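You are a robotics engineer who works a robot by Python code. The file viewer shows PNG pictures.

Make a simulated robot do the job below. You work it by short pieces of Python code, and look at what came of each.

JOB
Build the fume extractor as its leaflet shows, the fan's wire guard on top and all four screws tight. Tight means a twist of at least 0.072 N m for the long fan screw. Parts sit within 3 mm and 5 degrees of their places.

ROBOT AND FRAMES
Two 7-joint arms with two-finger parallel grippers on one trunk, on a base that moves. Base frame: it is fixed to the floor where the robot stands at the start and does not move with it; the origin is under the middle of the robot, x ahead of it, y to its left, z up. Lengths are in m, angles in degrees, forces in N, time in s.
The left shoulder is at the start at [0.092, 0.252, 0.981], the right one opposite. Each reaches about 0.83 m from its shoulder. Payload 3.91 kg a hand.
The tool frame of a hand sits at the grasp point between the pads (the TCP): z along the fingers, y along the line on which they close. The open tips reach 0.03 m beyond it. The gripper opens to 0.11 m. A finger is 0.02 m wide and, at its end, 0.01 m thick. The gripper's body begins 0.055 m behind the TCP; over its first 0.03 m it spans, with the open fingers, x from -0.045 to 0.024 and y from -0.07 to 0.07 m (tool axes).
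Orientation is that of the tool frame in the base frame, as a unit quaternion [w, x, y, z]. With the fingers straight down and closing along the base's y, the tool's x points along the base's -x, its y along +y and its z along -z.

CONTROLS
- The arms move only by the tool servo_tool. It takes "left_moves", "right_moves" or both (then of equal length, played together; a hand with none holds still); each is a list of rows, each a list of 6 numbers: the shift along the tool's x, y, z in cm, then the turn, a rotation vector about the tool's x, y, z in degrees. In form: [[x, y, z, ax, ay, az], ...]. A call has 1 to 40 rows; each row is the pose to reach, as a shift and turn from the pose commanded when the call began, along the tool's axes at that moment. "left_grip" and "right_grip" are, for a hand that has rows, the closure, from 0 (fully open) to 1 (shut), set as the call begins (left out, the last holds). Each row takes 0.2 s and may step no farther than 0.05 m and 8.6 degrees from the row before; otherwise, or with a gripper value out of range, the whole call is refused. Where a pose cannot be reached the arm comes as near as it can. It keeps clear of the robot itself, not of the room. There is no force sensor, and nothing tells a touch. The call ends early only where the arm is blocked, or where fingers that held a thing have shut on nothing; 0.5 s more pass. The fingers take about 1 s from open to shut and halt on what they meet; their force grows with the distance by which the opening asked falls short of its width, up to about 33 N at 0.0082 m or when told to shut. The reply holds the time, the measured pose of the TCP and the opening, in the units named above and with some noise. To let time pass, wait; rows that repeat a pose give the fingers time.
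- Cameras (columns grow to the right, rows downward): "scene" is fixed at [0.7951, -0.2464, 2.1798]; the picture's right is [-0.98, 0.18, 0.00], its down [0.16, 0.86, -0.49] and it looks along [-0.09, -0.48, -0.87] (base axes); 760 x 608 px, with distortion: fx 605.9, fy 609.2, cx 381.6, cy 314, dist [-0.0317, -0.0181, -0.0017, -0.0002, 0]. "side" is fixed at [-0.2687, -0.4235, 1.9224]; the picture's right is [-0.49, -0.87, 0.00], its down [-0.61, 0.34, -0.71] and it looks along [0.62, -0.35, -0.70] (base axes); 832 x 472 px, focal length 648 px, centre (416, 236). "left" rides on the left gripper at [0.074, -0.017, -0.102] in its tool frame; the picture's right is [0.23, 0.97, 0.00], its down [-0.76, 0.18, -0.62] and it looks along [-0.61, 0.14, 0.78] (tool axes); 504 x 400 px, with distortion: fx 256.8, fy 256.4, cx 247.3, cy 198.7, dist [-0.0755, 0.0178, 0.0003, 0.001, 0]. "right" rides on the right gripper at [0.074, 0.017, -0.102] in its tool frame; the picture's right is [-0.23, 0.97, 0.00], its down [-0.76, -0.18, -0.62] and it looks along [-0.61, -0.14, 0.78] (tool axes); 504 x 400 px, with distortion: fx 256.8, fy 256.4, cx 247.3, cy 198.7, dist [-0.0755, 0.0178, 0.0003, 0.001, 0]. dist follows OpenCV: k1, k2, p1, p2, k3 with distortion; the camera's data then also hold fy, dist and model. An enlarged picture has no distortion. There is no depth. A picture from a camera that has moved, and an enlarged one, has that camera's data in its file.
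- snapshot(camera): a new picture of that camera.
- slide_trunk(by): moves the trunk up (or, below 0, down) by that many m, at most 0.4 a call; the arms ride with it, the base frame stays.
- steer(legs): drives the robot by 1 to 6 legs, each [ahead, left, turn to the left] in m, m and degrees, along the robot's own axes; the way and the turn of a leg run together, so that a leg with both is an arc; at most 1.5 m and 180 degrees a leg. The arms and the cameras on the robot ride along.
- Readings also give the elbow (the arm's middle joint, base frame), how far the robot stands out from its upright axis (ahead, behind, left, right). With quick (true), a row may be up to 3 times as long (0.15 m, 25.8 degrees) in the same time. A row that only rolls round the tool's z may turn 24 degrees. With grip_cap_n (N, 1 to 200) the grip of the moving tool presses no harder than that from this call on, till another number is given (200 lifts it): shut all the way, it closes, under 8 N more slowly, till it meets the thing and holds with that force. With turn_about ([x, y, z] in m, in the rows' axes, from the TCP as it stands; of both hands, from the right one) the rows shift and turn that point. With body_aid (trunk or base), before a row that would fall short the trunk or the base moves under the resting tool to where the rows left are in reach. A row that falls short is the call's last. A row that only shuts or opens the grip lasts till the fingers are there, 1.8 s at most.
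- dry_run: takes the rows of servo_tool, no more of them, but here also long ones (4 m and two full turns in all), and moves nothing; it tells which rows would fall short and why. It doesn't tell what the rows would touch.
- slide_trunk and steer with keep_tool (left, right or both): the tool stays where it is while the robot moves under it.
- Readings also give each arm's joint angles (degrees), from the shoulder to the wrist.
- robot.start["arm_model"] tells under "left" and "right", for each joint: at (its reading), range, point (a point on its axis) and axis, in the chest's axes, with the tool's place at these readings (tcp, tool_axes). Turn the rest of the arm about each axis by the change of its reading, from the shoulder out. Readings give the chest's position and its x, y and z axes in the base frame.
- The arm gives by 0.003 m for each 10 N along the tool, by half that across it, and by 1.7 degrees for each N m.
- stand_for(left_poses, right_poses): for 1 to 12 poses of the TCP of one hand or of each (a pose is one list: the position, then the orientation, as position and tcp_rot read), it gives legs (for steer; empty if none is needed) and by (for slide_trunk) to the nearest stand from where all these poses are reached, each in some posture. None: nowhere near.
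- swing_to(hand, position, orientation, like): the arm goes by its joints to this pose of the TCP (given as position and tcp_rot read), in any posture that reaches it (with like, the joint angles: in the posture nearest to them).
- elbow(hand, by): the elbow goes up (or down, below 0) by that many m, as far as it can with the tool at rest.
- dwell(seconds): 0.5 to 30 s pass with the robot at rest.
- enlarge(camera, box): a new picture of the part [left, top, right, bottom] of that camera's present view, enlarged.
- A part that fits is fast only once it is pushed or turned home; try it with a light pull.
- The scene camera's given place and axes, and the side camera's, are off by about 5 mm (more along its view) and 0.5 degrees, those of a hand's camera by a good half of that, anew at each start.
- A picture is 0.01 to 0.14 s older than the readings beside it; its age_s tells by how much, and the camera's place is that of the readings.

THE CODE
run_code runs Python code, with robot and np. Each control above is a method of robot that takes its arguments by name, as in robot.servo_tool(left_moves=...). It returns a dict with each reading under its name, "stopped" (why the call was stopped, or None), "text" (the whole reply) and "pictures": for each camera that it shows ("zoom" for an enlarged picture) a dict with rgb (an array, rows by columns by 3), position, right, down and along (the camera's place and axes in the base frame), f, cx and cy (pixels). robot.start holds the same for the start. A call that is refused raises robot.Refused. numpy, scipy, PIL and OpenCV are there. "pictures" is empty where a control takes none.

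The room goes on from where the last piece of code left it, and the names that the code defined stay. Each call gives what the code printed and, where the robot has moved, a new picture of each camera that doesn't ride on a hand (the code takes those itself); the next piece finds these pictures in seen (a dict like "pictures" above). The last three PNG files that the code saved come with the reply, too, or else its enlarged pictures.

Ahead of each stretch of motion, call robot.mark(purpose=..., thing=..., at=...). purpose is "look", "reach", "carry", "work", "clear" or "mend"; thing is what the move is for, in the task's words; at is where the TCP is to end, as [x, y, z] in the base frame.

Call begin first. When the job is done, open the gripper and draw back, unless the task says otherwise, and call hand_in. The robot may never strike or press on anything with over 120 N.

Request:
begin()

```text
The code runs in /workdir/runs/start0.
clock: 0.0
left_position: [0.4249, -0.0743, 0.9996]
left_tcp_rot: [0.0, 0.0, 1.0, 0.0]
left_opening: 0.11
left_joint angles: [138.5, -3.4, -65.6, 85.3, -79.4, 114.2, -86.5]
left_elbow: [0.4139, 0.2044, 1.0577]
right_position: [0.3306, -0.3607, 1.0633]
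right_tcp_rot: [0.0, 0.0, 1.0, 0.0]
right_opening: 0.1102
right_joint angles: [46.9, 121.4, 25.8, 119.0, 135.9, -102.1, 38.7]
right_elbow: [0.0865, -0.5282, 1.1682]
trunk travel left (down, up): [-0.239, 0.275]
robot x, y, heading: [0.004, -0.0016, 0.2]
stands out: [0.491, 0.322, 0.313, 0.61]
chest position: [0.0755, 0.0008, 0.9936]
chest axes: [[0.8009, 0.0, -0.5988], [0.0, 1.0, 0.0], [0.5988, 0.0, 0.8009]]
at 0 s; pictures: scene, side
```

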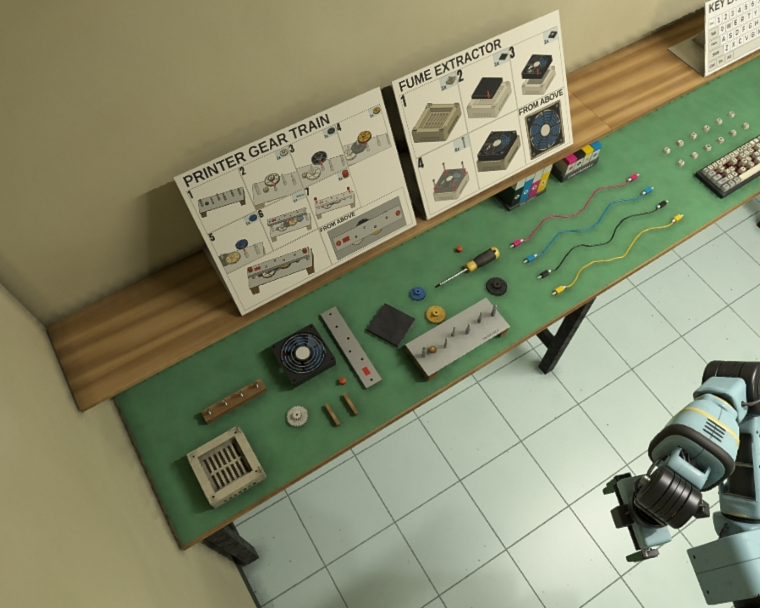

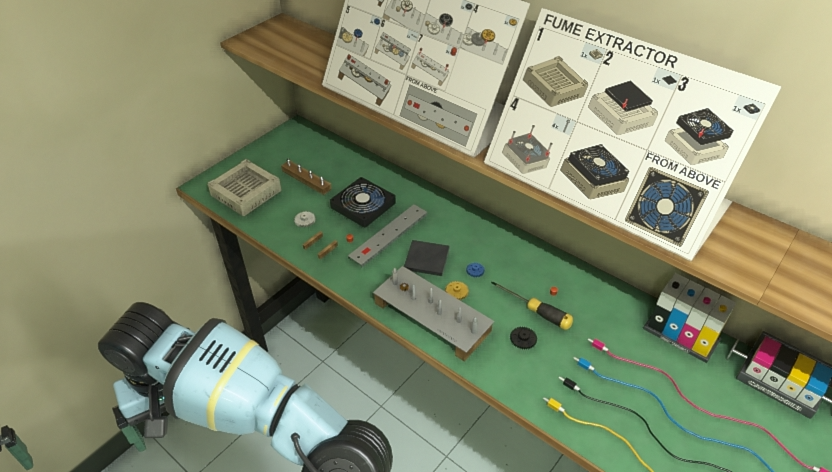

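```python
from PIL import Image
import json
print({k:(v if k not in('pictures',) else list(v)) for k,v in robot.start.items()})
def save(p,name):
    Image.fromarray(np.asarray(p['rgb']).astype(np.uint8)).save(name)
r=robot.enlarge(camera='side',box=[480,0,790,265]); save(r['pictures']['zoom'],'a.png'); print({k:v for k,v in r['pictures']['zoom'].items() if k!='rgb'}, r['pictures']['zoom']['rgb'].shape)
r=robot.enlarge(camera='scene',box=[385,5,585,225]); save(r['pictures']['zoom'],'b.png')
r=robot.enlarge(camera='scene',box=[170,300,400,520]); save(r['pictures']['zoom'],'c.png')
```

```text
{'stopped': None, 'text': 'clock: 0.0\nleft_position: [0.4249, -0.0743, 0.9996]\nleft_tcp_rot: [0.0, 0.0, 1.0, 0.0]\nleft_opening: 0.11\nleft_joint angles: [138.5, -3.4, -65.6, 85.3, -79.4, 114.2, -86.5]\nleft_elbow: [0.4139, 0.2044, 1.0577]\nright_position: [0.3306, -0.3607, 1.0633]\nright_tcp_rot: [0.0, 0.0, 1.0, 0.0]\nright_opening: 0.1102\nright_joint angles: [46.9, 121.4, 25.8, 119.0, 135.9, -102.1, 38.7]\nright_elbow: [0.0865, -0.5282, 1.1682]\ntrunk travel left (down, up): [-0.239, 0.275]\nrobot x, y, heading: [0.004, -0.0016, 0.2]\nstands out: [0.491, 0.322, 0.313, 0.61]\nchest position: [0.0755, 0.0008, 0.9936]\nchest axes: [[0.8009, 0.0, -0.5988], [0.0, 1.0, 0.0], [0.5988, 0.0, 0.8009]]', 'clock': 0.0, 'left_position': [0.4249, -0.0743, 0.9996], 'left_tcp_rot': [0.0, 0.0, 1.0, 0.0], 'left_opening': 0.11, 'left_joint angles': [138.5, -3.4, -65.6, 85.3, -79.4, 114.2, -86.5], 'left_elbow': [0.4139, 0.2044, 1.0577], 'right_position': [0.3306, -0.3607, 1.0633], 'right_tcp_rot': [0.0, 0.0, 1.0, 0.0], 'right_opening': 0.1102, 'right_joint angles': [46.9, 121.4, 25.8, 119.0, 135.9, -102.1, 38.7], 'right_elbow': [0.0865, -0.5282, 1.1682], 'trunk travel left (down, up)': [-0.239, 0.275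], 'robot x, y, heading': [0.004, -0.0016, 0.2], 'stands out': [0.491, 0.322, 0.313, 0.61], 'chest position': [0.0755, 0.0008, 0.9936], 'chest axes': [[0.8009, 0.0, -0.5988], [0.0, 1.0, 0.0], [0.5988, 0.0, 0.8009]], 'pictures': ['scene', 'right', 'left', 'side'], 'arm_model': {'left': {'at': [138.45, -3.38, -65.59, 85.26, -79.35, 114.16, -86.54], 'range': [[-66.0, 170.0], [-23.0, 147.0], [-147.0, 147.0], [2.0, 144.0], [-164.0, 164.0], [-115.0, 115.0], [-172.0, 172.0]], 'point': [[0.02, 0.182, 0.0], [0.02, 0.252, 0.0], [0.0861, 0.2461, 0.0746], [0.23, 0.2051, 0.2557], [0.2222, 0.1161, 0.3064], [0.1619, -0.0742, 0.368], [0.1948, -0.0742, 0.324]], 'axis': [[0.0, -1.0, 0.0], [-0.7484, 0.0, 0.6633], [-0.6621, 0.0589, -0.7471], [0.6653, -0.4126, -0.6222], [0.289, 0.9108, -0.2949], [0.7994, -0.0601, 0.5977], [-0.5988, -0.0001, 0.8009]], 'slides': [False, False, False, False, False, False, False], 'tcp': [0.2756, -0.0742, 0.2158], 'tool_axes': [[-0.8009, -0.0002, -0.5988], [-0.0002, 1.0, -0.0001], [0.5988, 0.0001, -0.8009]]}, 'right': {'at': [46.89, 121.39, 25.82, 118.97, 135.9, -102.09, 38.71], 'range': [[-66.0, 170.0], [-23.0, 147.0], [-147.0, 147.0], [2.0, 144.0], [-164.0, 164.0], [-115.0, 115.0], [-172.0, 172.0]], 'point': [[0.02, -0.182, 0.0], [0.02, -0.252, 0.0], [-0.018, -0.3372, 0.0355], [-0.0962, -0.5293, 0.1458], [-0.0535, -0.4882, 0.2298], [0.0478, -0.3604, 0.3603], [0.0807, -0.3604, 0.3163]], 'axis': [[0.0, -1.0, 0.0], [-0.6834, 0.0, -0.73], [-0.3802, -0.8537, 0.356], [-0.8586, 0.4689, 0.2073], [0.485, 0.6119, 0.6248], [0.501, -0.78, 0.3751], [0.5994, 0.0, -0.8005]], 'slides': [False, False, False, False, False, False, False], 'tcp': [0.1617, -0.3604, 0.2082], 'tool_axes': [[-0.8005, -0.0005, -0.5994], [-0.0005, 1.0, -0.0003], [0.5994, 0.0, -0.8005]]}}}
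{'position': array([-0.2687, -0.4235,  1.9224]), 'right': array([-0.488 , -0.8729,  0.    ]), 'down': array([-0.6145,  0.3435, -0.7102]), 'along': array([ 0.6199, -0.3466, -0.704 ]), 'f': 1154.9, 'cx': 91.0, 'cy': 420.3, 'age_s': 0.094} (472, 832, 3)
at 0 s; pictures: a.png, b.png, c.png
```

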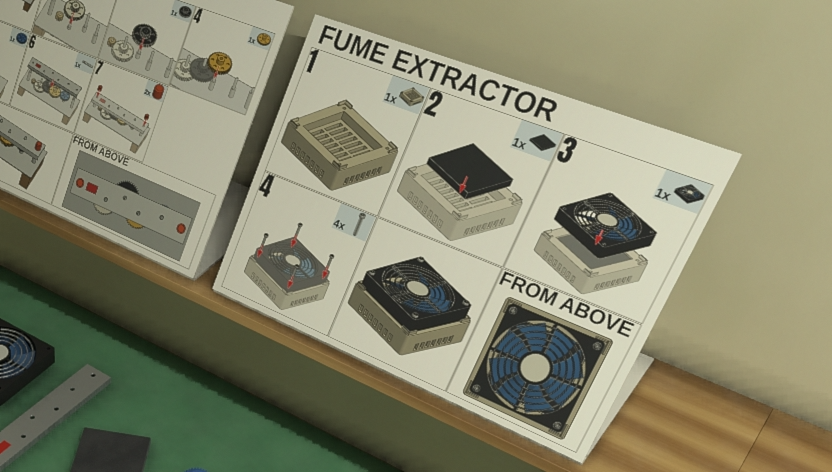

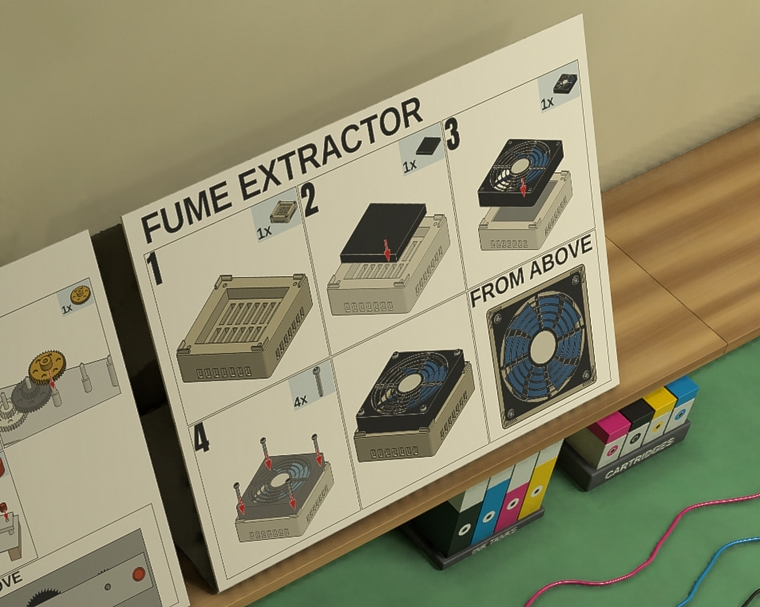

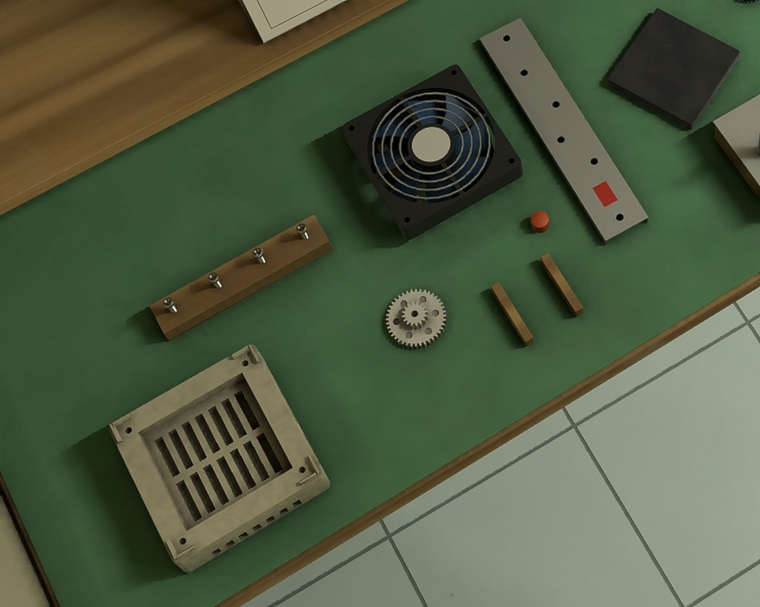

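```python
Z={}
def zoom(cam,box,name):
    r=robot.enlarge(camera=cam,box=box); p=r['pictures']['zoom']; save(p,name+'.png'); Z[name]=p; print(name,{k:v for k,v in p.items() if k in('f','cx','cy')}); return p
zoom('scene',[175,420,285,508],'sc_h')
zoom('side',[195,150,335,230],'si_h')
zoom('side',[310,165,450,245],'si_f')
```

```text
sc_h {'f': 4125.3, 'cx': 1419.2, 'cy': -720.1}
si_h {'f': 3825.6, 'cx': 1306.9, 'cy': 507.4}
si_f {'f': 3825.6, 'cx': 628.4, 'cy': 418.9}
at 0 s; pictures: sc_h.png, si_h.png, si_f.png
```

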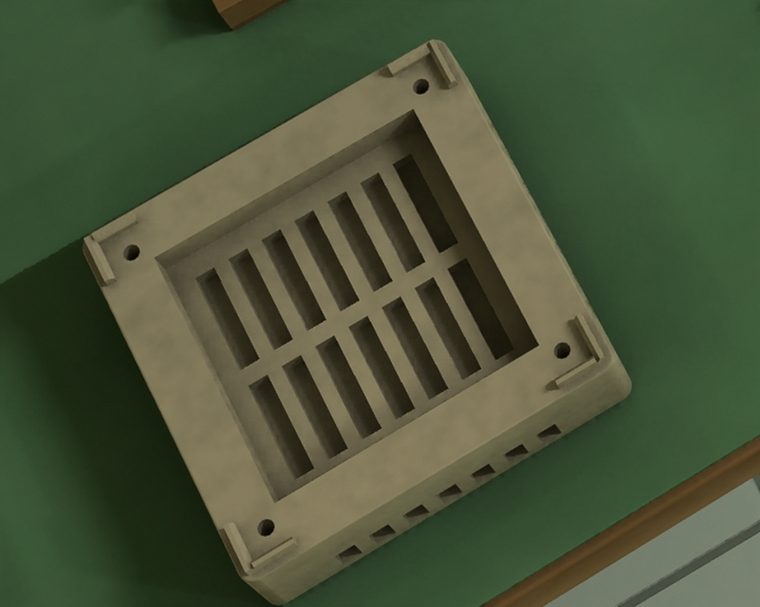

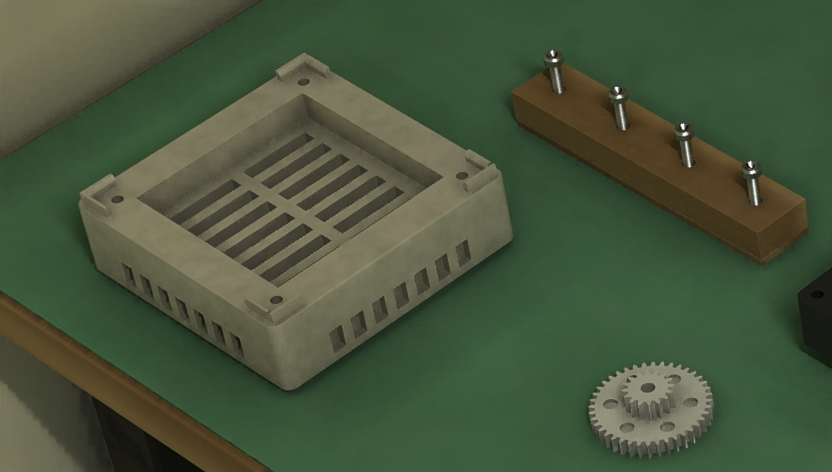

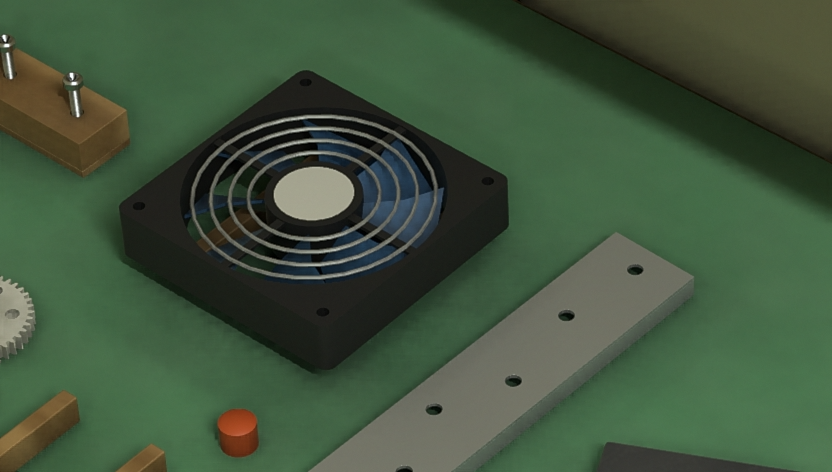

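```python
zoom('scene',[185,360,305,440],'sc_s')
zoom('scene',[410,225,530,320],'sc_d')
zoom('side',[470,265,610,345],'si_d')
```

```text
sc_s {'f': 3802.2, 'cx': 1240.8, 'cy': -236.5}
sc_d {'f': 3826.4, 'cx': -179.6, 'cy': 564.0}
si_d {'f': 3825.6, 'cx': -315.6, 'cy': -171.1}
at 0 s; pictures: sc_s.png, sc_d.png, si_d.png
```

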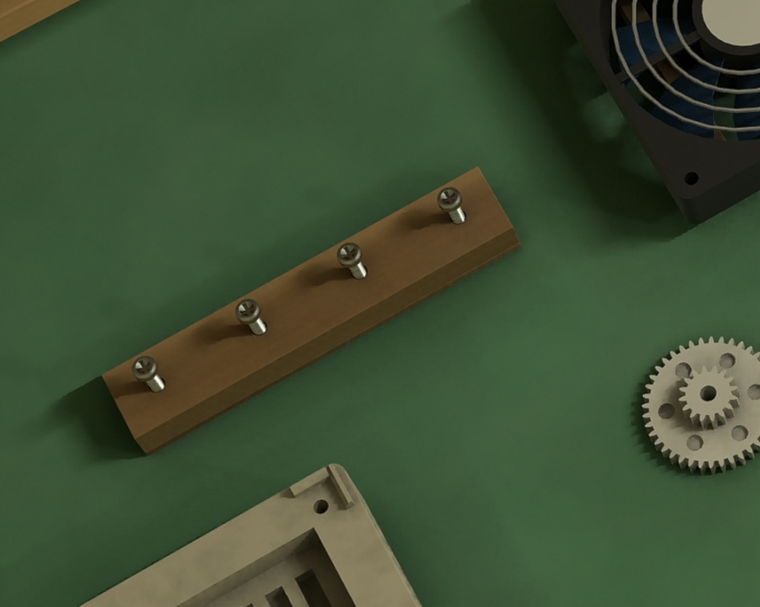

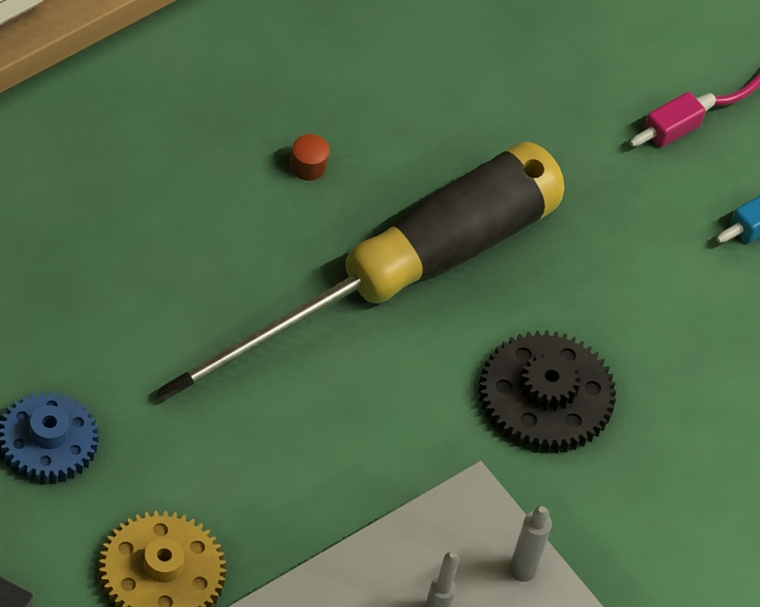

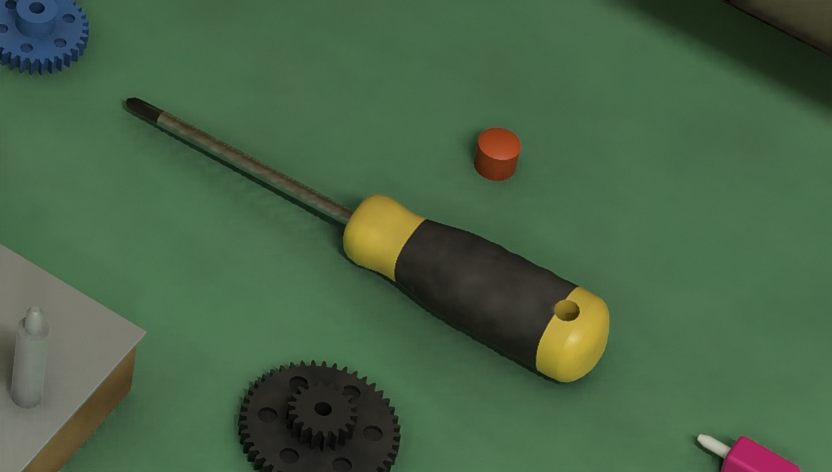

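```python
zoom('side',[510,30,690,140],'l1')
zoom('side',[490,110,640,205],'l2')
zoom('side',[600,140,740,255],'l3')
```

```text
l1 {'f': 2782.2, 'cx': -373.5, 'cy': 883.9}
l2 {'f': 3221.5, 'cx': -324.3, 'cy': 626.0}
l3 {'f': 2661.3, 'cx': -626.5, 'cy': 394.0}
at 0 s; pictures: l1.png, l2.png, l3.png
```

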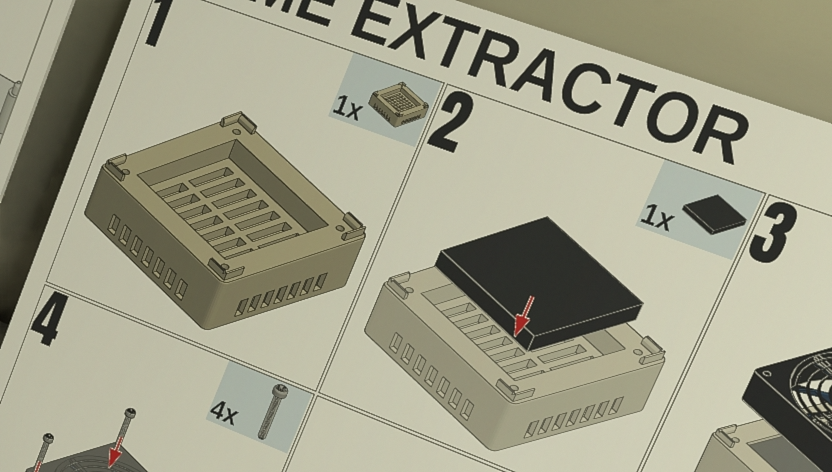

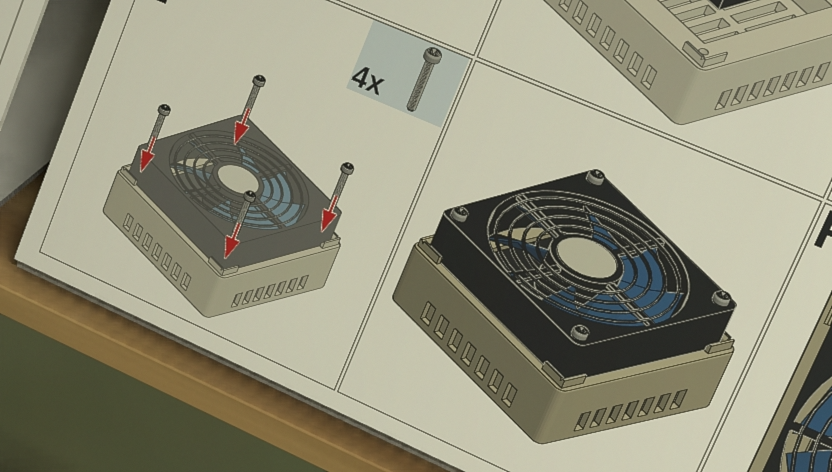

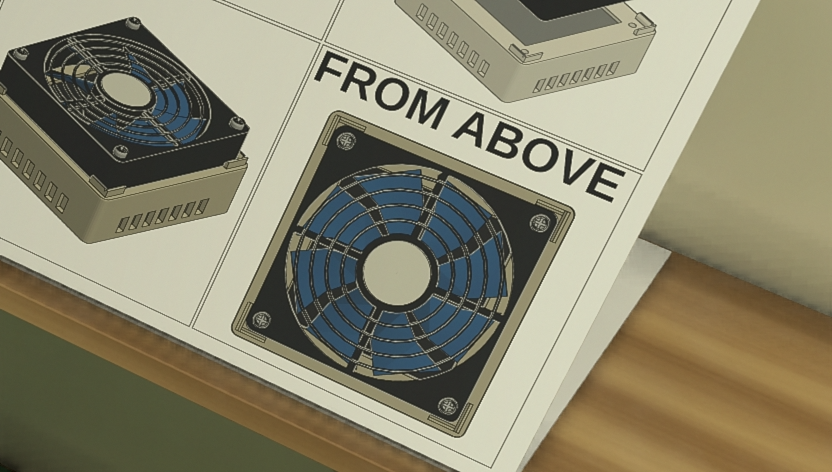

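```python
import cv2
np.set_printoptions(precision=4,suppress=True,linewidth=160)
def ray(p,uv):
    u,v=uv
    if p.get('dist') is not None:
        K=np.array([[p['f'],0,p['cx']],[0,p.get('fy',p['f']),p['cy']],[0,0,1.]])
        x,y=cv2.undistortPoints(np.array([[[u,v]]],float),K,np.array(p['dist'],float)).ravel()
    else:
        x=(u-p['cx'])/p['f']; y=(v-p['cy'])/p['f']
    d=np.array(p['along'])+x*np.array(p['right'])+y*np.array(p['down'])
    return np.array(p['position'],float),d/np.linalg.norm(d)
def proj(p,X):
    X=np.atleast_2d(X)-np.array(p['position'])
    c=np.stack([X@np.array(p['right']),X@np.array(p['down']),X@np.array(p['along'])],1)
    if p.get('dist') is not None:
        K=np.array([[p['f'],0,p['cx']],[0,p.get('fy',p['f']),p['cy']],[0,0,1.]])
        return cv2.projectPoints(c,np.zeros(3),np.zeros(3),K,np.array(p['dist'],float))[0].reshape(-1,2)
    return np.stack([p['cx']+p['f']*c[:,0]/c[:,2],p['cy']+p['f']*c[:,1]/c[:,2]],1)
def tri(*obs):
    A=np.zeros((3,3));b=np.zeros(3);R=[]
    for p,uv in obs:
        o,d=ray(p,uv);M=np.eye(3)-np.outer(d,d);A+=M;b+=M@o;R.append((o,M))
    X=np.linalg.solve(A,b)
    return X,max(np.linalg.norm(M@(X-o)) for o,M in R)
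def onz(p,uv,z):
    o,d=ray(p,uv);return o+d*(z-o[2])/d[2]
zoom('scene',[255,310,375,400],'sc_f')
zoom('scene',[335,280,455,370],'sc_p')
zoom('side',[365,220,505,300],'si_p')
print(robot.start['pictures']['scene'].keys())
H=[]
for a,b in [((131,252),(303,82)),((421,87),(461,176)),((562,350),(276,299)),((266,527),(117,199))]:
    X,e=tri((Z['sc_h'],a),(Z['si_h'],b));print(X,e);H.append(X)
for i in range(4):print(np.linalg.norm(H[i]-H[i-1]))
for a,b in [((155,257),(306,95)),((415,110),(443,178)),((539,346),(275,287)),((276,501),(136,197))]:
    X,e=tri((Z['sc_h'],a),(Z['si_h'],b));print('pocket',X,e)
for a,b in [((145,366),(553,56)),((248,309),(618,91)),((349,253),(683,129)),((449,197),(752,166))]:
    X,e=tri((Z['sc_s'],a),(Z['si_h'],b));print('screw',X,e)
for a,b in [((151,399),(126,102)),((534,168),(566,310)),((358,283),(349,217))]:
    X,e=tri((Z['sc_d'],a),(Z['si_d'],b));print('drv',X,e)
```

```text
sc_f {'f': 3829.1, 'cx': 801.7, 'cy': 44.8}
sc_p {'f': 3834.5, 'cx': 294.8, 'cy': 233.7}
si_p {'f': 3825.6, 'cx': 303.9, 'cy': 94.4}
dict_keys(['position', 'right', 'down', 'along', 'f', 'cx', 'cy', 'fy', 'dist', 'model', 'age_s', 'rgb'])
[ 1.1388 -0.6948  0.8459] 0.0029896778427392716
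[ 1.0419 -0.7337  0.8454] 0.0027514200384845706
[ 1.0031 -0.637   0.8454] 0.00285251228158883
[ 1.0999 -0.5977  0.8457] 0.003113583632131224
0.10456957021537261
0.10442124394402263
0.10422208328379994
0.10445252219227691
pocket [ 1.1318 -0.693   0.8436] 0.0024798069337522944
pocket [ 1.0444 -0.7262  0.8454] 0.0026537324435648084
pocket [ 1.0102 -0.6392  0.846 ] 0.003109416341807039
pocket [ 1.0962 -0.6052  0.8464] 0.0030487231043765627
screw [ 1.102  -0.7998  0.8456] 0.002658225502785239
screw [ 1.0633 -0.8155  0.8458] 0.0022789129939791114
screw [ 1.0249 -0.831   0.8452] 0.002452941441291535
screw [ 0.9862 -0.8472  0.845 ] 0.00207035729062397
drv [ 0.5019 -1.0518  0.8043] 0.0016412599125655342
drv [ 0.3215 -1.1169  0.8348] 0.0014096104968128363
drv [ 0.405  -1.0849  0.8172] 0.001252232138523089
at 0 s; pictures: sc_f.png, sc_p.png, si_p.png
```

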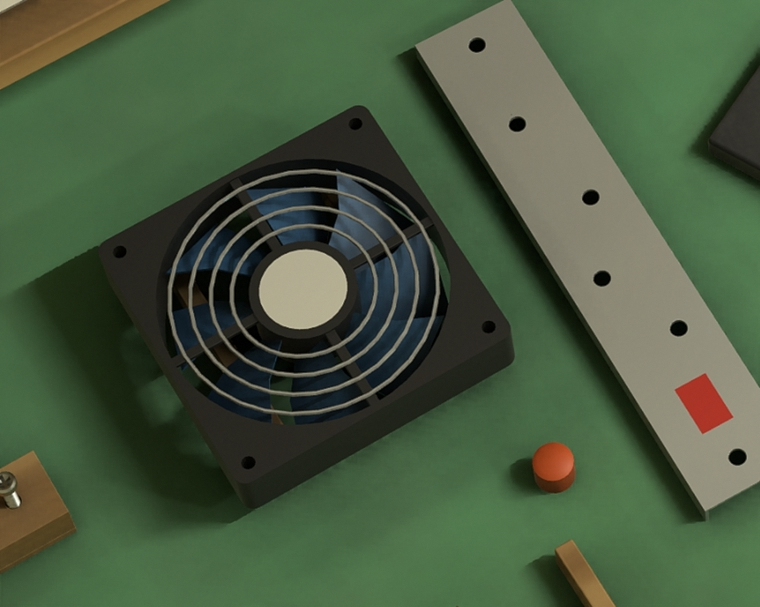

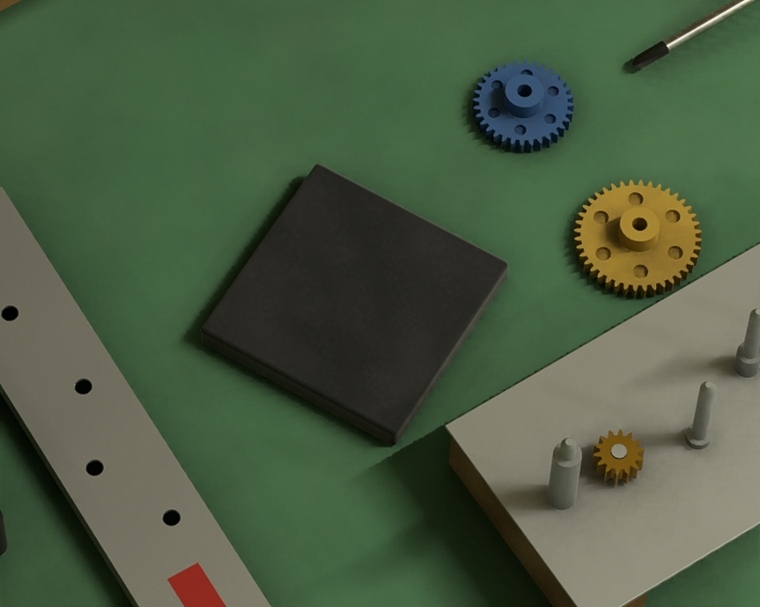

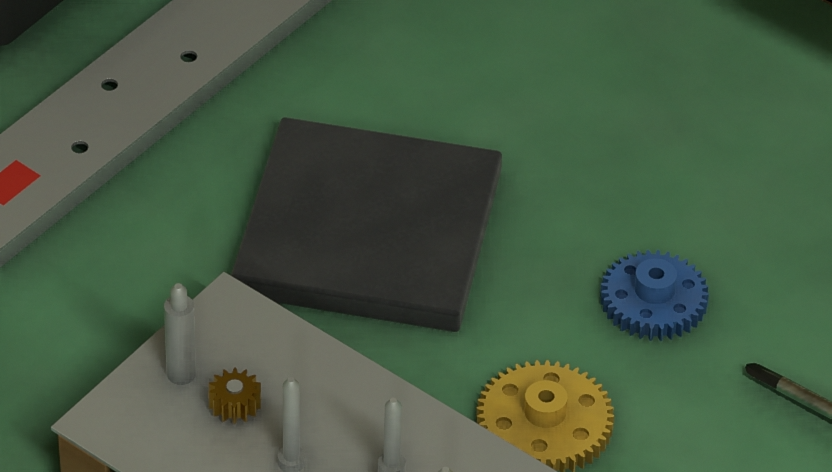

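```python
F=[]
for a,b in [((119,252),(305,82)),((355,124),(488,181)),((488,327),(322,312)),((248,462),(139,206))]:
    X,e=tri((Z['sc_f'],a),(Z['si_f'],b));print('fan',X,e);F.append(X)
print('hub',tri((Z['sc_f'],(303,289)),(Z['si_f'],(314,193))))
print('fan bottom corner',tri((Z['sc_f'],(513,362)),(Z['si_f'],(322,371))))
print('fan bottom corner2',tri((Z['sc_f'],(249,506)),(Z['si_f'],(124,256))))
P=[]
for a,b in [((202,330),(283,118)),((318,163),(502,152)),((508,264),(461,313)),((395,433),(233,274))]:
    X,e=tri((Z['sc_p'],a),(Z['si_p'],b));print('pad',X,e);P.append(X)
for i in range(4):print(np.linalg.norm(P[i]-P[i-1]))
print('screw block top',[tri((Z['sc_s'],a),(Z['si_h'],b)) for a,b in [((479,167),(804,197)),((516,227),(760,234)),((139,437),(512,93))]])
print('screw block bottom',[tri((Z['sc_s'],a),(Z['si_h'],b)) for a,b in [((521,245),(762,264)),((146,454),(516,122))]])
print('housing bottom',tri((Z['sc_h'],(631,392)),(Z['si_h'],(288,390))))
print('pocket floor',tri((Z['sc_h'],(196,278)),(Z['si_h'],(307,133))), tri((Z['sc_h'],(410,154)),(Z['si_h'],(404,192))))
print('lip top',tri((Z['sc_h'],(88,238)),(Z['si_h'],(304,53))))
sc=robot.start['pictures']['scene'];si=robot.start['pictures']['side']
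print('bench corner',tri((sc,(182,548)),(si,(177,190))))
print('bench back corner',tri((sc,(113,398)),(si,(293,119))))
print('shelf front corner',tri((sc,(80,409)),(si,(221,43))))
print('shelf back corner',tri((sc,(47,327)),(si,(281,14))))
print('leaflet bl',tri((sc,(427,220)),(si,(485,160))),'tr',tri((sc,(558,10)),(si,(780,86))))
print('leaflet gear bl',tri((sc,(242,315)),(si,(323,85))))
for uv in [(300,477),(450,388),(600,295),(755,200)]: print(onz(sc,uv,0.803))
save(robot.start['pictures']['left'],'a.png');save(robot.start['pictures']['right'],'b.png')
```

```text
fan [ 0.9345 -0.9351  0.8444] 0.0020983023044878436
fan [ 0.8375 -0.9748  0.8436] 0.0018292159093178774
fan [ 0.7986 -0.8774  0.8435] 0.002236175794092245
fan [ 0.8955 -0.8384  0.8438] 0.0023684059662340906
hub (array([ 0.8664, -0.9064,  0.8441]), np.float64(0.0020375350191078195))
fan bottom corner (array([ 0.7913, -0.8724,  0.8184]), np.float64(0.002459079466334343))
fan bottom corner2 (array([ 0.8992, -0.8313,  0.8164]), np.float64(0.0034959116256186432))
pad [ 0.6994 -0.9565  0.815 ] 0.0017751258407527522
pad [ 0.6391 -1.0244  0.8149] 0.001604386329370786
pad [ 0.5721 -0.9646  0.8144] 0.0010458483304198937
pad [ 0.6324 -0.8968  0.816 ] 0.001576266062982727
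0.0897951857321074
0.09082917906142542
0.08985640028258927
0.09069939798103313
screw block top [(array([ 0.9765, -0.8659,  0.8267]), np.float64(0.001995690304519789)), (array([ 0.965 , -0.8395,  0.8246]), np.float64(0.0019144678890960782)), (array([ 1.1098, -0.7802,  0.8264]), np.float64(0.002735784022136456))]
screw block bottom [(array([ 0.966 , -0.8392,  0.8068]), np.float64(0.002217812037287379)), (array([ 1.1118, -0.7801,  0.8081]), np.float64(0.0028352001050361087))]
housing bottom (array([ 0.9876, -0.6298,  0.8085]), np.float64(0.002762436828043969))
pocket floor (array([ 1.122 , -0.6877,  0.8307]), np.float64(0.002508081198223784)) (array([ 1.0472, -0.7104,  0.8432]), np.float64(0.004384359083558963))
lip top (array([ 1.151 , -0.7003,  0.8518]), np.float64(0.0027539592422252987))
bench corner (array([ 1.1847, -0.5119,  0.7971]), np.float64(0.0036825162302255494))
bench back corner (array([ 1.3424, -0.8979,  0.795 ]), np.float64(0.0012118358453278352))
shelf front corner (array([ 1.2721, -0.7281,  1.1243]), np.float64(0.002554441710119934))
shelf back corner (array([ 1.3464, -0.9152,  1.1251]), np.float64(0.0025767248822930527))
leaflet bl (array([ 0.5471, -1.034 ,  1.1304]), np.float64(0.0012603782043657677)) tr (array([ 0.2138, -1.3287,  1.3884]), np.float64(0.0005693784590177941))
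leaflet gear bl (array([ 0.9599, -0.8696,  1.129 ]), np.float64(0.001856026968490191))
[ 0.9133 -0.6212  0.803 ]
[ 0.5272 -0.7688  0.803 ]
[ 0.0717 -0.9508  0.803 ]
[-0.5034 -1.1742  0.803 ]
at 0 s; pictures: a.png, b.png
```

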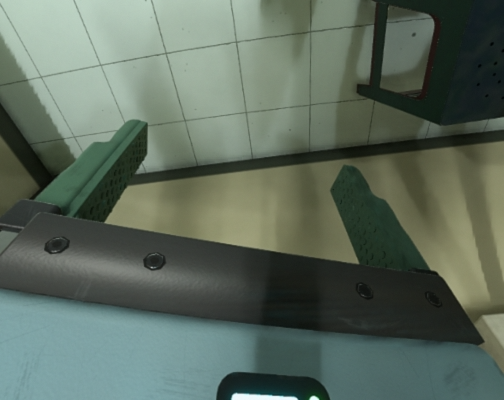

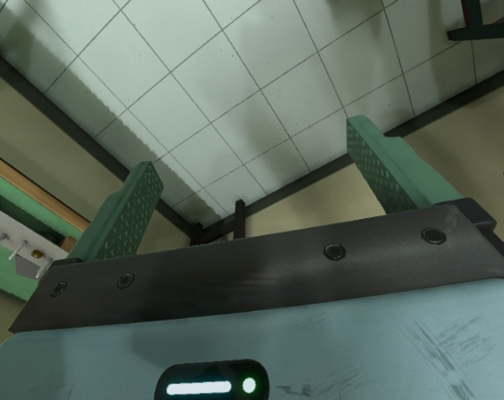

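```python
H=np.array(H);F=np.array(F);P=np.array(P)
uu=(H[0]-H[1]+H[3]-H[2]);uu[2]=0;uu/=np.linalg.norm(uu);print(np.degrees(np.arctan2(uu[1],uu[0])))
e=onz(sc,(300,477),0.803)-onz(sc,(755,200),0.803);print(np.degrees(np.arctan2(e[1],e[0])))
ang=np.radians(21.6)
U=np.array([np.cos(ang),np.sin(ang),0]);N=np.array([np.sin(ang),-np.cos(ang),0]);UP=np.array([0,0,1.])
RB=np.stack([N,U,UP],1);OB=np.array([1.1847,-0.5119,0])
def toB(X):return (np.asarray(X)-OB)@RB
def toW(b):return OB+np.asarray(b)@RB.T
print('H',toB(H),'\nF',toB(F),'\nP',toB(P),'\nrobot',toB([0,0,0]))
for uv in [(243,570),(258,606)]:print('wall',toB(onz(sc,uv,0)))
for uv in [(92,471),(135,445),(300,305)]:print('wall',toB(onz(si,uv,0)))
zoom('scene',[590,400,760,570],'w1');zoom('side',[70,290,290,460],'w2');zoom('side',[160,0,360,200],'w3')
```

```text
21.959885089057494
21.32254467157735
H [[ 0.1532 -0.11    0.8459]
 [ 0.1536 -0.2144  0.8454]
 [ 0.0494 -0.2149  0.8454]
 [ 0.0486 -0.1105  0.8457]] 
F [[ 0.3014 -0.3884  0.8444]
 [ 0.3026 -0.4932  0.8436]
 [ 0.1977 -0.4935  0.8435]
 [ 0.1971 -0.3891  0.8438]] 
P [[ 0.2348 -0.6149  0.815 ]
 [ 0.2757 -0.696   0.8149]
 [ 0.1954 -0.7362  0.8144]
 [ 0.1546 -0.6552  0.816 ]] 
robot [-0.9121 -0.9131  0.    ]
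wall [0.0572 0.0043 0.    ]
wall [-0.0686  0.0118  0.    ]
wall [-0.5434  0.0306  0.    ]
wall [-0.4097  0.0026  0.    ]
wall [0.3182 0.0131 0.    ]
w1 {'f': 2085.4, 'cx': -630.5, 'cy': -296.6}
w2 {'f': 1800.3, 'cx': 1071.2, 'cy': -149.9}
w3 {'f': 1530.2, 'cx': 784.2, 'cy': 557.0}
at 0 s; pictures: w1.png, w2.png, w3.png
```

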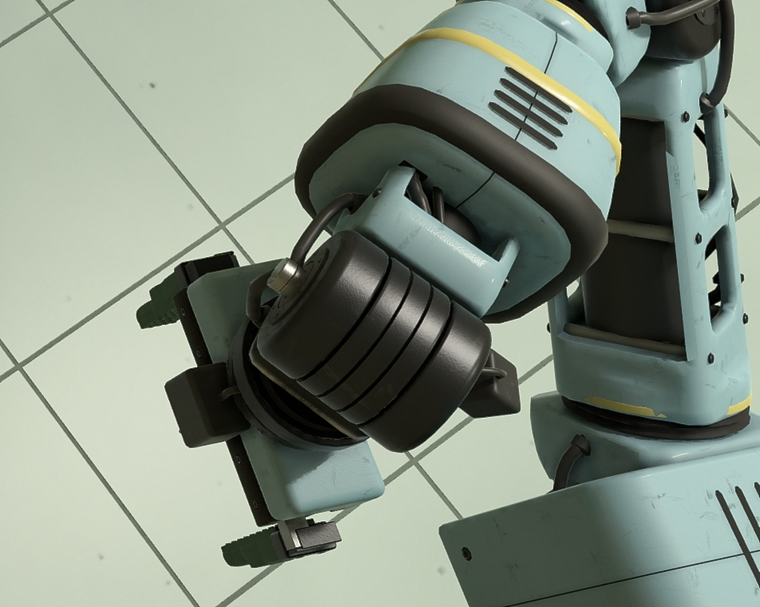

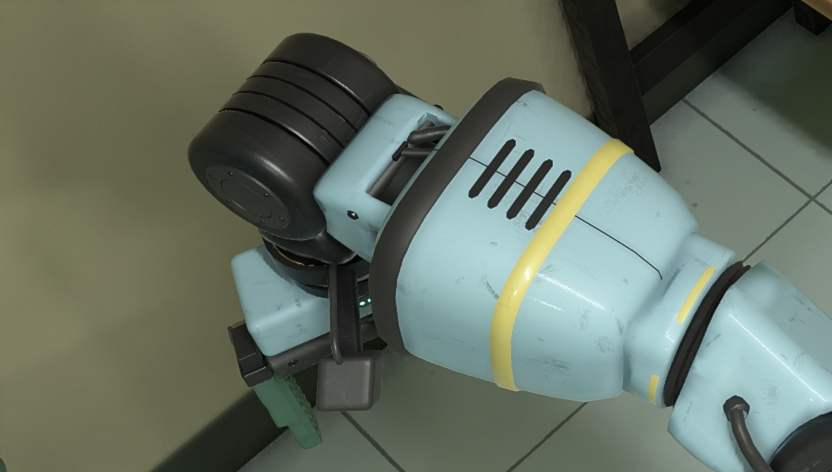

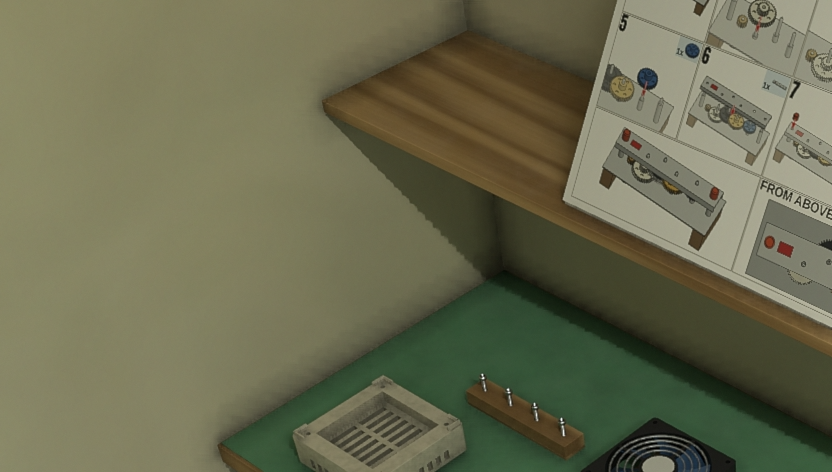

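```python
from scipy.spatial.transform import Rotation as Rot
from scipy.optimize import least_squares
AM=robot.start['arm_model']
def q2R(q):return Rot.from_quat([q[1],q[2],q[3],q[0]]).as_matrix()
def R2q(R):
    x,y,z,w=Rot.from_matrix(R).as_quat();return [float(w),float(x),float(y),float(z)]
def rv(v,deg):
    v=np.array(v,float);return Rot.from_rotvec(v/np.linalg.norm(v)*np.radians(deg)).as_matrix()
def fk(h,q):
    m=AM[h];R=np.eye(3);t=np.zeros(3);pts=[];axs=[]
    for i in range(7):
        p=np.array(m['point'][i]);pts.append(R@p+t);axs.append(R@np.array(m['axis'][i]))
        Ri=rv(m['axis'][i],q[i]-m['at'][i]);t=t+R@(p-Ri@p);R=R@Ri
    return R@np.array(m['tcp'])+t,R@np.array(m['tool_axes']).T,np.array(pts),np.array(axs)
s=robot.start
C=np.array(s['chest axes']).T;c0=np.array(s['chest position'])
for h in('left','right'):
    p,R,pts,ax=fk(h,s[h+'_joint angles']);print(c0+C@p,s[h+'_position']);print(C@R);print(c0+pts@C.T)
    p,R,pts,ax=fk(h,[0]*7);print('zero',p,R,pts,ax,sep='\n')
def Rdown(yaw):  # bench yaw (deg, left positive): camera side toward the robot at yaw 0
    return RB@rv([0,0,1],yaw)@np.diag([-1.,1,-1])
r=robot.stand_for(right_poses=[list(toW([0.215,-0.675,0.84]))+R2q(Rdown(27)),list(toW([0.101,-0.162,0.88]))+R2q(Rdown(0))]);print(r['text'])
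r=robot.dry_run(right_moves=[[0,0,10,0,0,0]]);print(r)
zoom('right',[60,130,220,280],'w1');zoom('right',[310,90,470,240],'w2');zoom('side',[205,25,285,75],'w3')
```

```text
[ 0.4253 -0.0734  1.0016] [0.4249, -0.0743, 0.9996]
[[-1.     -0.0003  0.002 ]
 [-0.0003  1.      0.0011]
 [-0.002   0.001  -1.    ]]
[[ 0.0915  0.1828  0.9816]
 [ 0.0915  0.2528  0.9816]
 [ 0.1891  0.2469  1.0019]
 [ 0.4127  0.2058  1.0609]
 [ 0.4367  0.1167  1.1062]
 [ 0.425  -0.0736  1.1916]
 [ 0.4251 -0.0735  1.1366]]
zero
[ 0.0201  0.2519 -0.83  ]
[[-1.      0.      0.0001]
 [ 0.      1.     -0.    ]
 [-0.0001 -0.0001 -1.    ]]
[[ 0.02    0.182   0.    ]
 [ 0.02    0.252   0.    ]
 [ 0.02    0.252  -0.0998]
 [ 0.05    0.252  -0.3328]
 [ 0.0201  0.252  -0.4311]
 [ 0.0202  0.252  -0.64  ]
 [ 0.0202  0.252  -0.695 ]]
[[ 0.     -1.      0.    ]
 [ 1.      0.     -0.    ]
 [-0.     -0.0001  1.    ]
 [ 0.0001 -1.     -0.    ]
 [-0.      0.      1.    ]
 [ 0.     -0.9999  0.0001]
 [-0.0001  0.      1.    ]]
[ 0.3296 -0.3596  1.0634] [0.3306, -0.3607, 1.0633]
[[-1.     -0.0009  0.0002]
 [-0.0008  1.     -0.0005]
 [-0.0002 -0.0005 -1.    ]]
[[ 0.0915 -0.1812  0.9816]
 [ 0.0915 -0.2512  0.9816]
 [ 0.0823 -0.3364  1.0328]
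 [ 0.0857 -0.5285  1.168 ]
 [ 0.1702 -0.4873  1.2097]
 [ 0.3295 -0.3595  1.2534]
 [ 0.3295 -0.3595  1.1985]]
zero
[ 0.02  -0.252 -0.83 ]
[[-1.     -0.0002  0.    ]
 [-0.0001  1.     -0.    ]
 [-0.      0.     -1.    ]]
[[ 0.02   -0.182   0.    ]
 [ 0.02   -0.252   0.    ]
 [ 0.0199 -0.252  -0.0998]
 [ 0.05   -0.2519 -0.3328]
 [ 0.02   -0.252  -0.4311]
 [ 0.02   -0.252  -0.64  ]
 [ 0.02   -0.252  -0.6949]]
[[ 0.     -1.      0.    ]
 [-1.      0.      0.    ]
 [ 0.      0.     -1.    ]
 [ 0.0001 -1.      0.    ]
 [-0.     -0.     -1.    ]
 [ 0.0002 -1.0001 -0.    ]
 [ 0.     -0.     -1.    ]]
legs: [[0.525, -0.225, 0.0]]
by: 0.0
{'stopped': None, 'text': 'every row is in reach', 'every row is in reach': '', 'pictures': {}}
w1 {'f': 646.3, 'cx': 533.4, 'cy': 181.1}
w2 {'f': 638.4, 'cx': -119.8, 'cy': 287.4}
w3 {'f': 6120.9, 'cx': 2030.2, 'cy': 1991.8}
at 0 s; pictures: scene, side, w1.png, w2.png, w3.png
```

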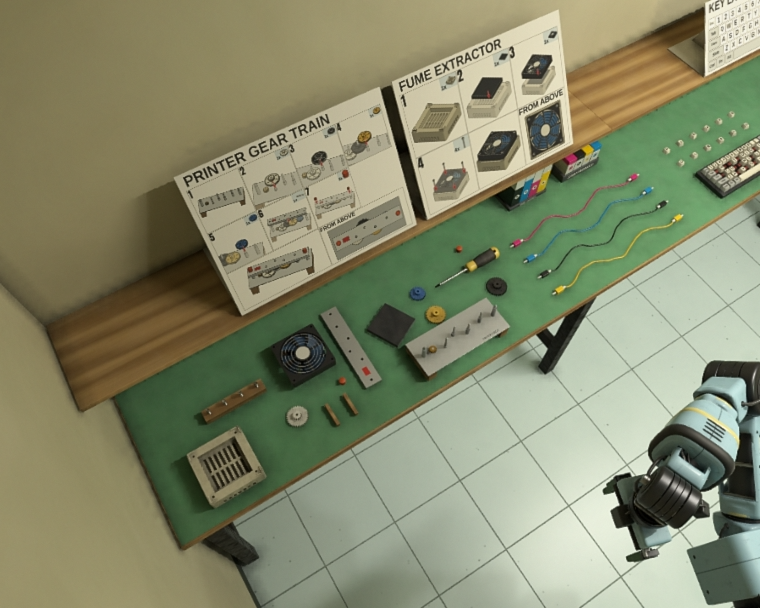

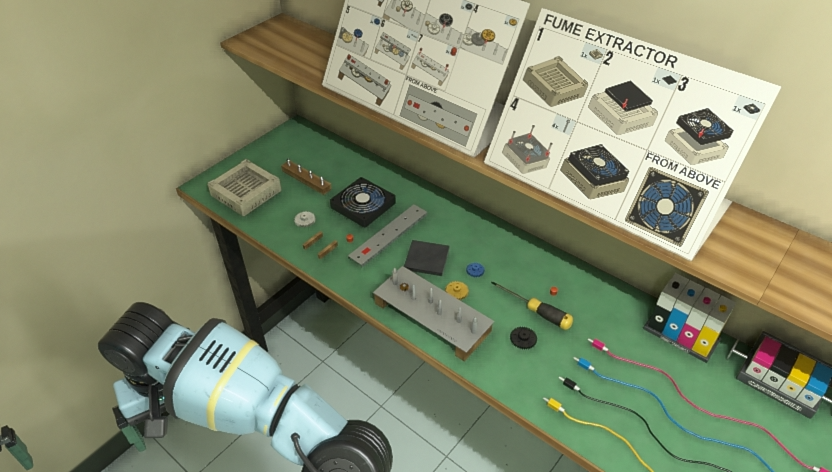

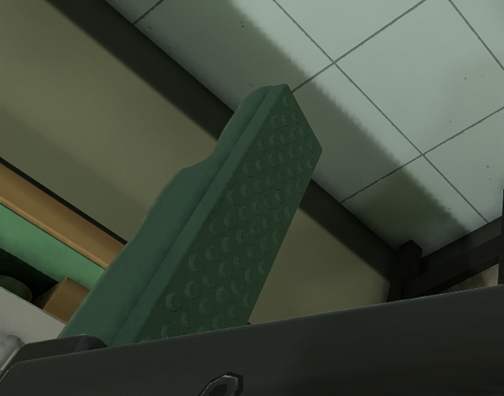

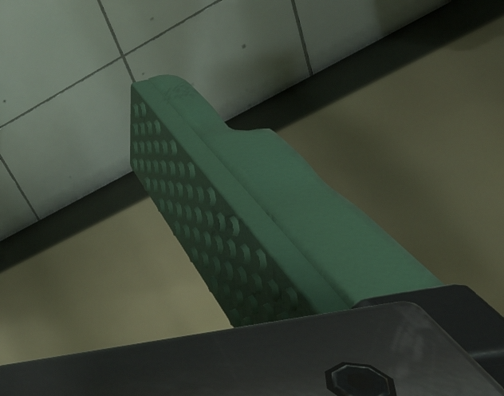

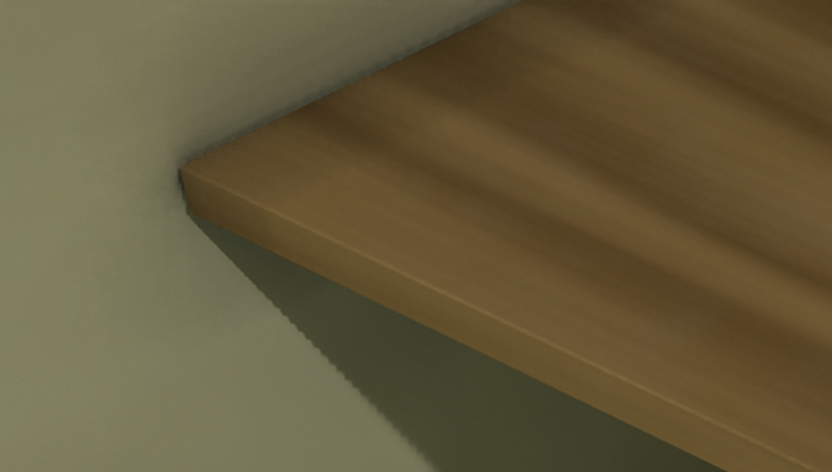

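```python
L0=robot.start['pictures']['left'];R0=robot.start['pictures']['right']
print('stool',toB(onz(L0,(358,90),0)),toB(onz(R0,(448,38),0)),'wall',toB(onz(L0,(250,165),0)),toB(onz(R0,(300,175),0)),'leg',toB(onz(R0,(240,203),0)))
print('legs',toB(onz(sc,(250,562),0)),toB(onz(sc,(546,372),0)))
for n,a,b in [('blue',(524,90),(656,273)),('yellow',(640,224),(546,396)),('base corner',(446,425),(224,272)),('post',(567,442),(179,287))]:
    print(n,toB(tri((Z['sc_p'],a),(Z['si_p'],b))[0]))
print('white gear',toB(tri((Z['sc_s'],(708,393)),(Z['si_h'],(648,387)))[0]))
print('red cap',toB(tri((Z['sc_f'],(553,461)),(Z['si_f'],(237,421)))[0]))
print('plate',toB(tri((Z['sc_f'],(416,47)),(Z['si_f'],(617,233)))[0]))
print('stick',toB(tri((Z['sc_f'],(556,549)),(Z['si_f'],(67,391)))[0]))
robot.mark(purpose='reach',thing='filter pad',at=[float(x) for x in toW([0.215,-0.675,0.84])])
S=robot.slide_trunk(by=0.26,keep_tool='both');print(S['text'])
```

```text
stool [-1.1126 -0.2579  0.    ] [-1.1071 -0.2592  0.    ] wall [-0.6139  0.0409  0.    ] [-0.2975 -0.0095  0.    ] leg [ 0.0849 -0.0349  0.    ]
legs [ 0.0676 -0.0272  0.    ] [ 0.0755 -1.3208  0.    ]
blue [ 0.2572 -0.7854  0.8198]
yellow [ 0.1792 -0.7898  0.8197]
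base corner [ 0.1366 -0.6667  0.8406]
post [ 0.0879 -0.687   0.8875]
white gear [ 0.1268 -0.3554  0.8211]
red cap [ 0.1468 -0.4908  0.8175]
plate [ 0.336  -0.5366  0.8147]
stick [ 0.0901 -0.4639  0.8668]
clock: 4.5
left_position: [0.4252, -0.0747, 0.9998]
left_tcp_rot: [-0.001, 0.0, 1.0, 0.0]
left_opening: 0.11
left_joint angles: [94.7, 0.3, -91.9, 80.8, -95.9, 87.1, -99.2]
left_elbow: [0.3463, 0.2234, 1.2083]
right_position: [0.3304, -0.3595, 1.0617]
right_tcp_rot: [-0.001, 0.0, 1.0, 0.0]
right_opening: 0.1102
right_joint angles: [-14.5, 119.9, 13.5, 128.7, 103.3, -62.3, 45.6]
right_elbow: [0.1168, -0.5404, 1.3885]
trunk travel left (down, up): [-0.499, 0.015]
robot x, y, heading: [0.004, -0.0016, 0.2]
stands out: [0.471, 0.28, 0.308, 0.618]
chest position: [-0.0026, 0.0007, 1.25]
chest axes: [[0.9814, 0.0, -0.1919], [0.0, 1.0, 0.0], [0.1919, 0.0, 0.9814]]
at 5 s; pictures: scene, side
```

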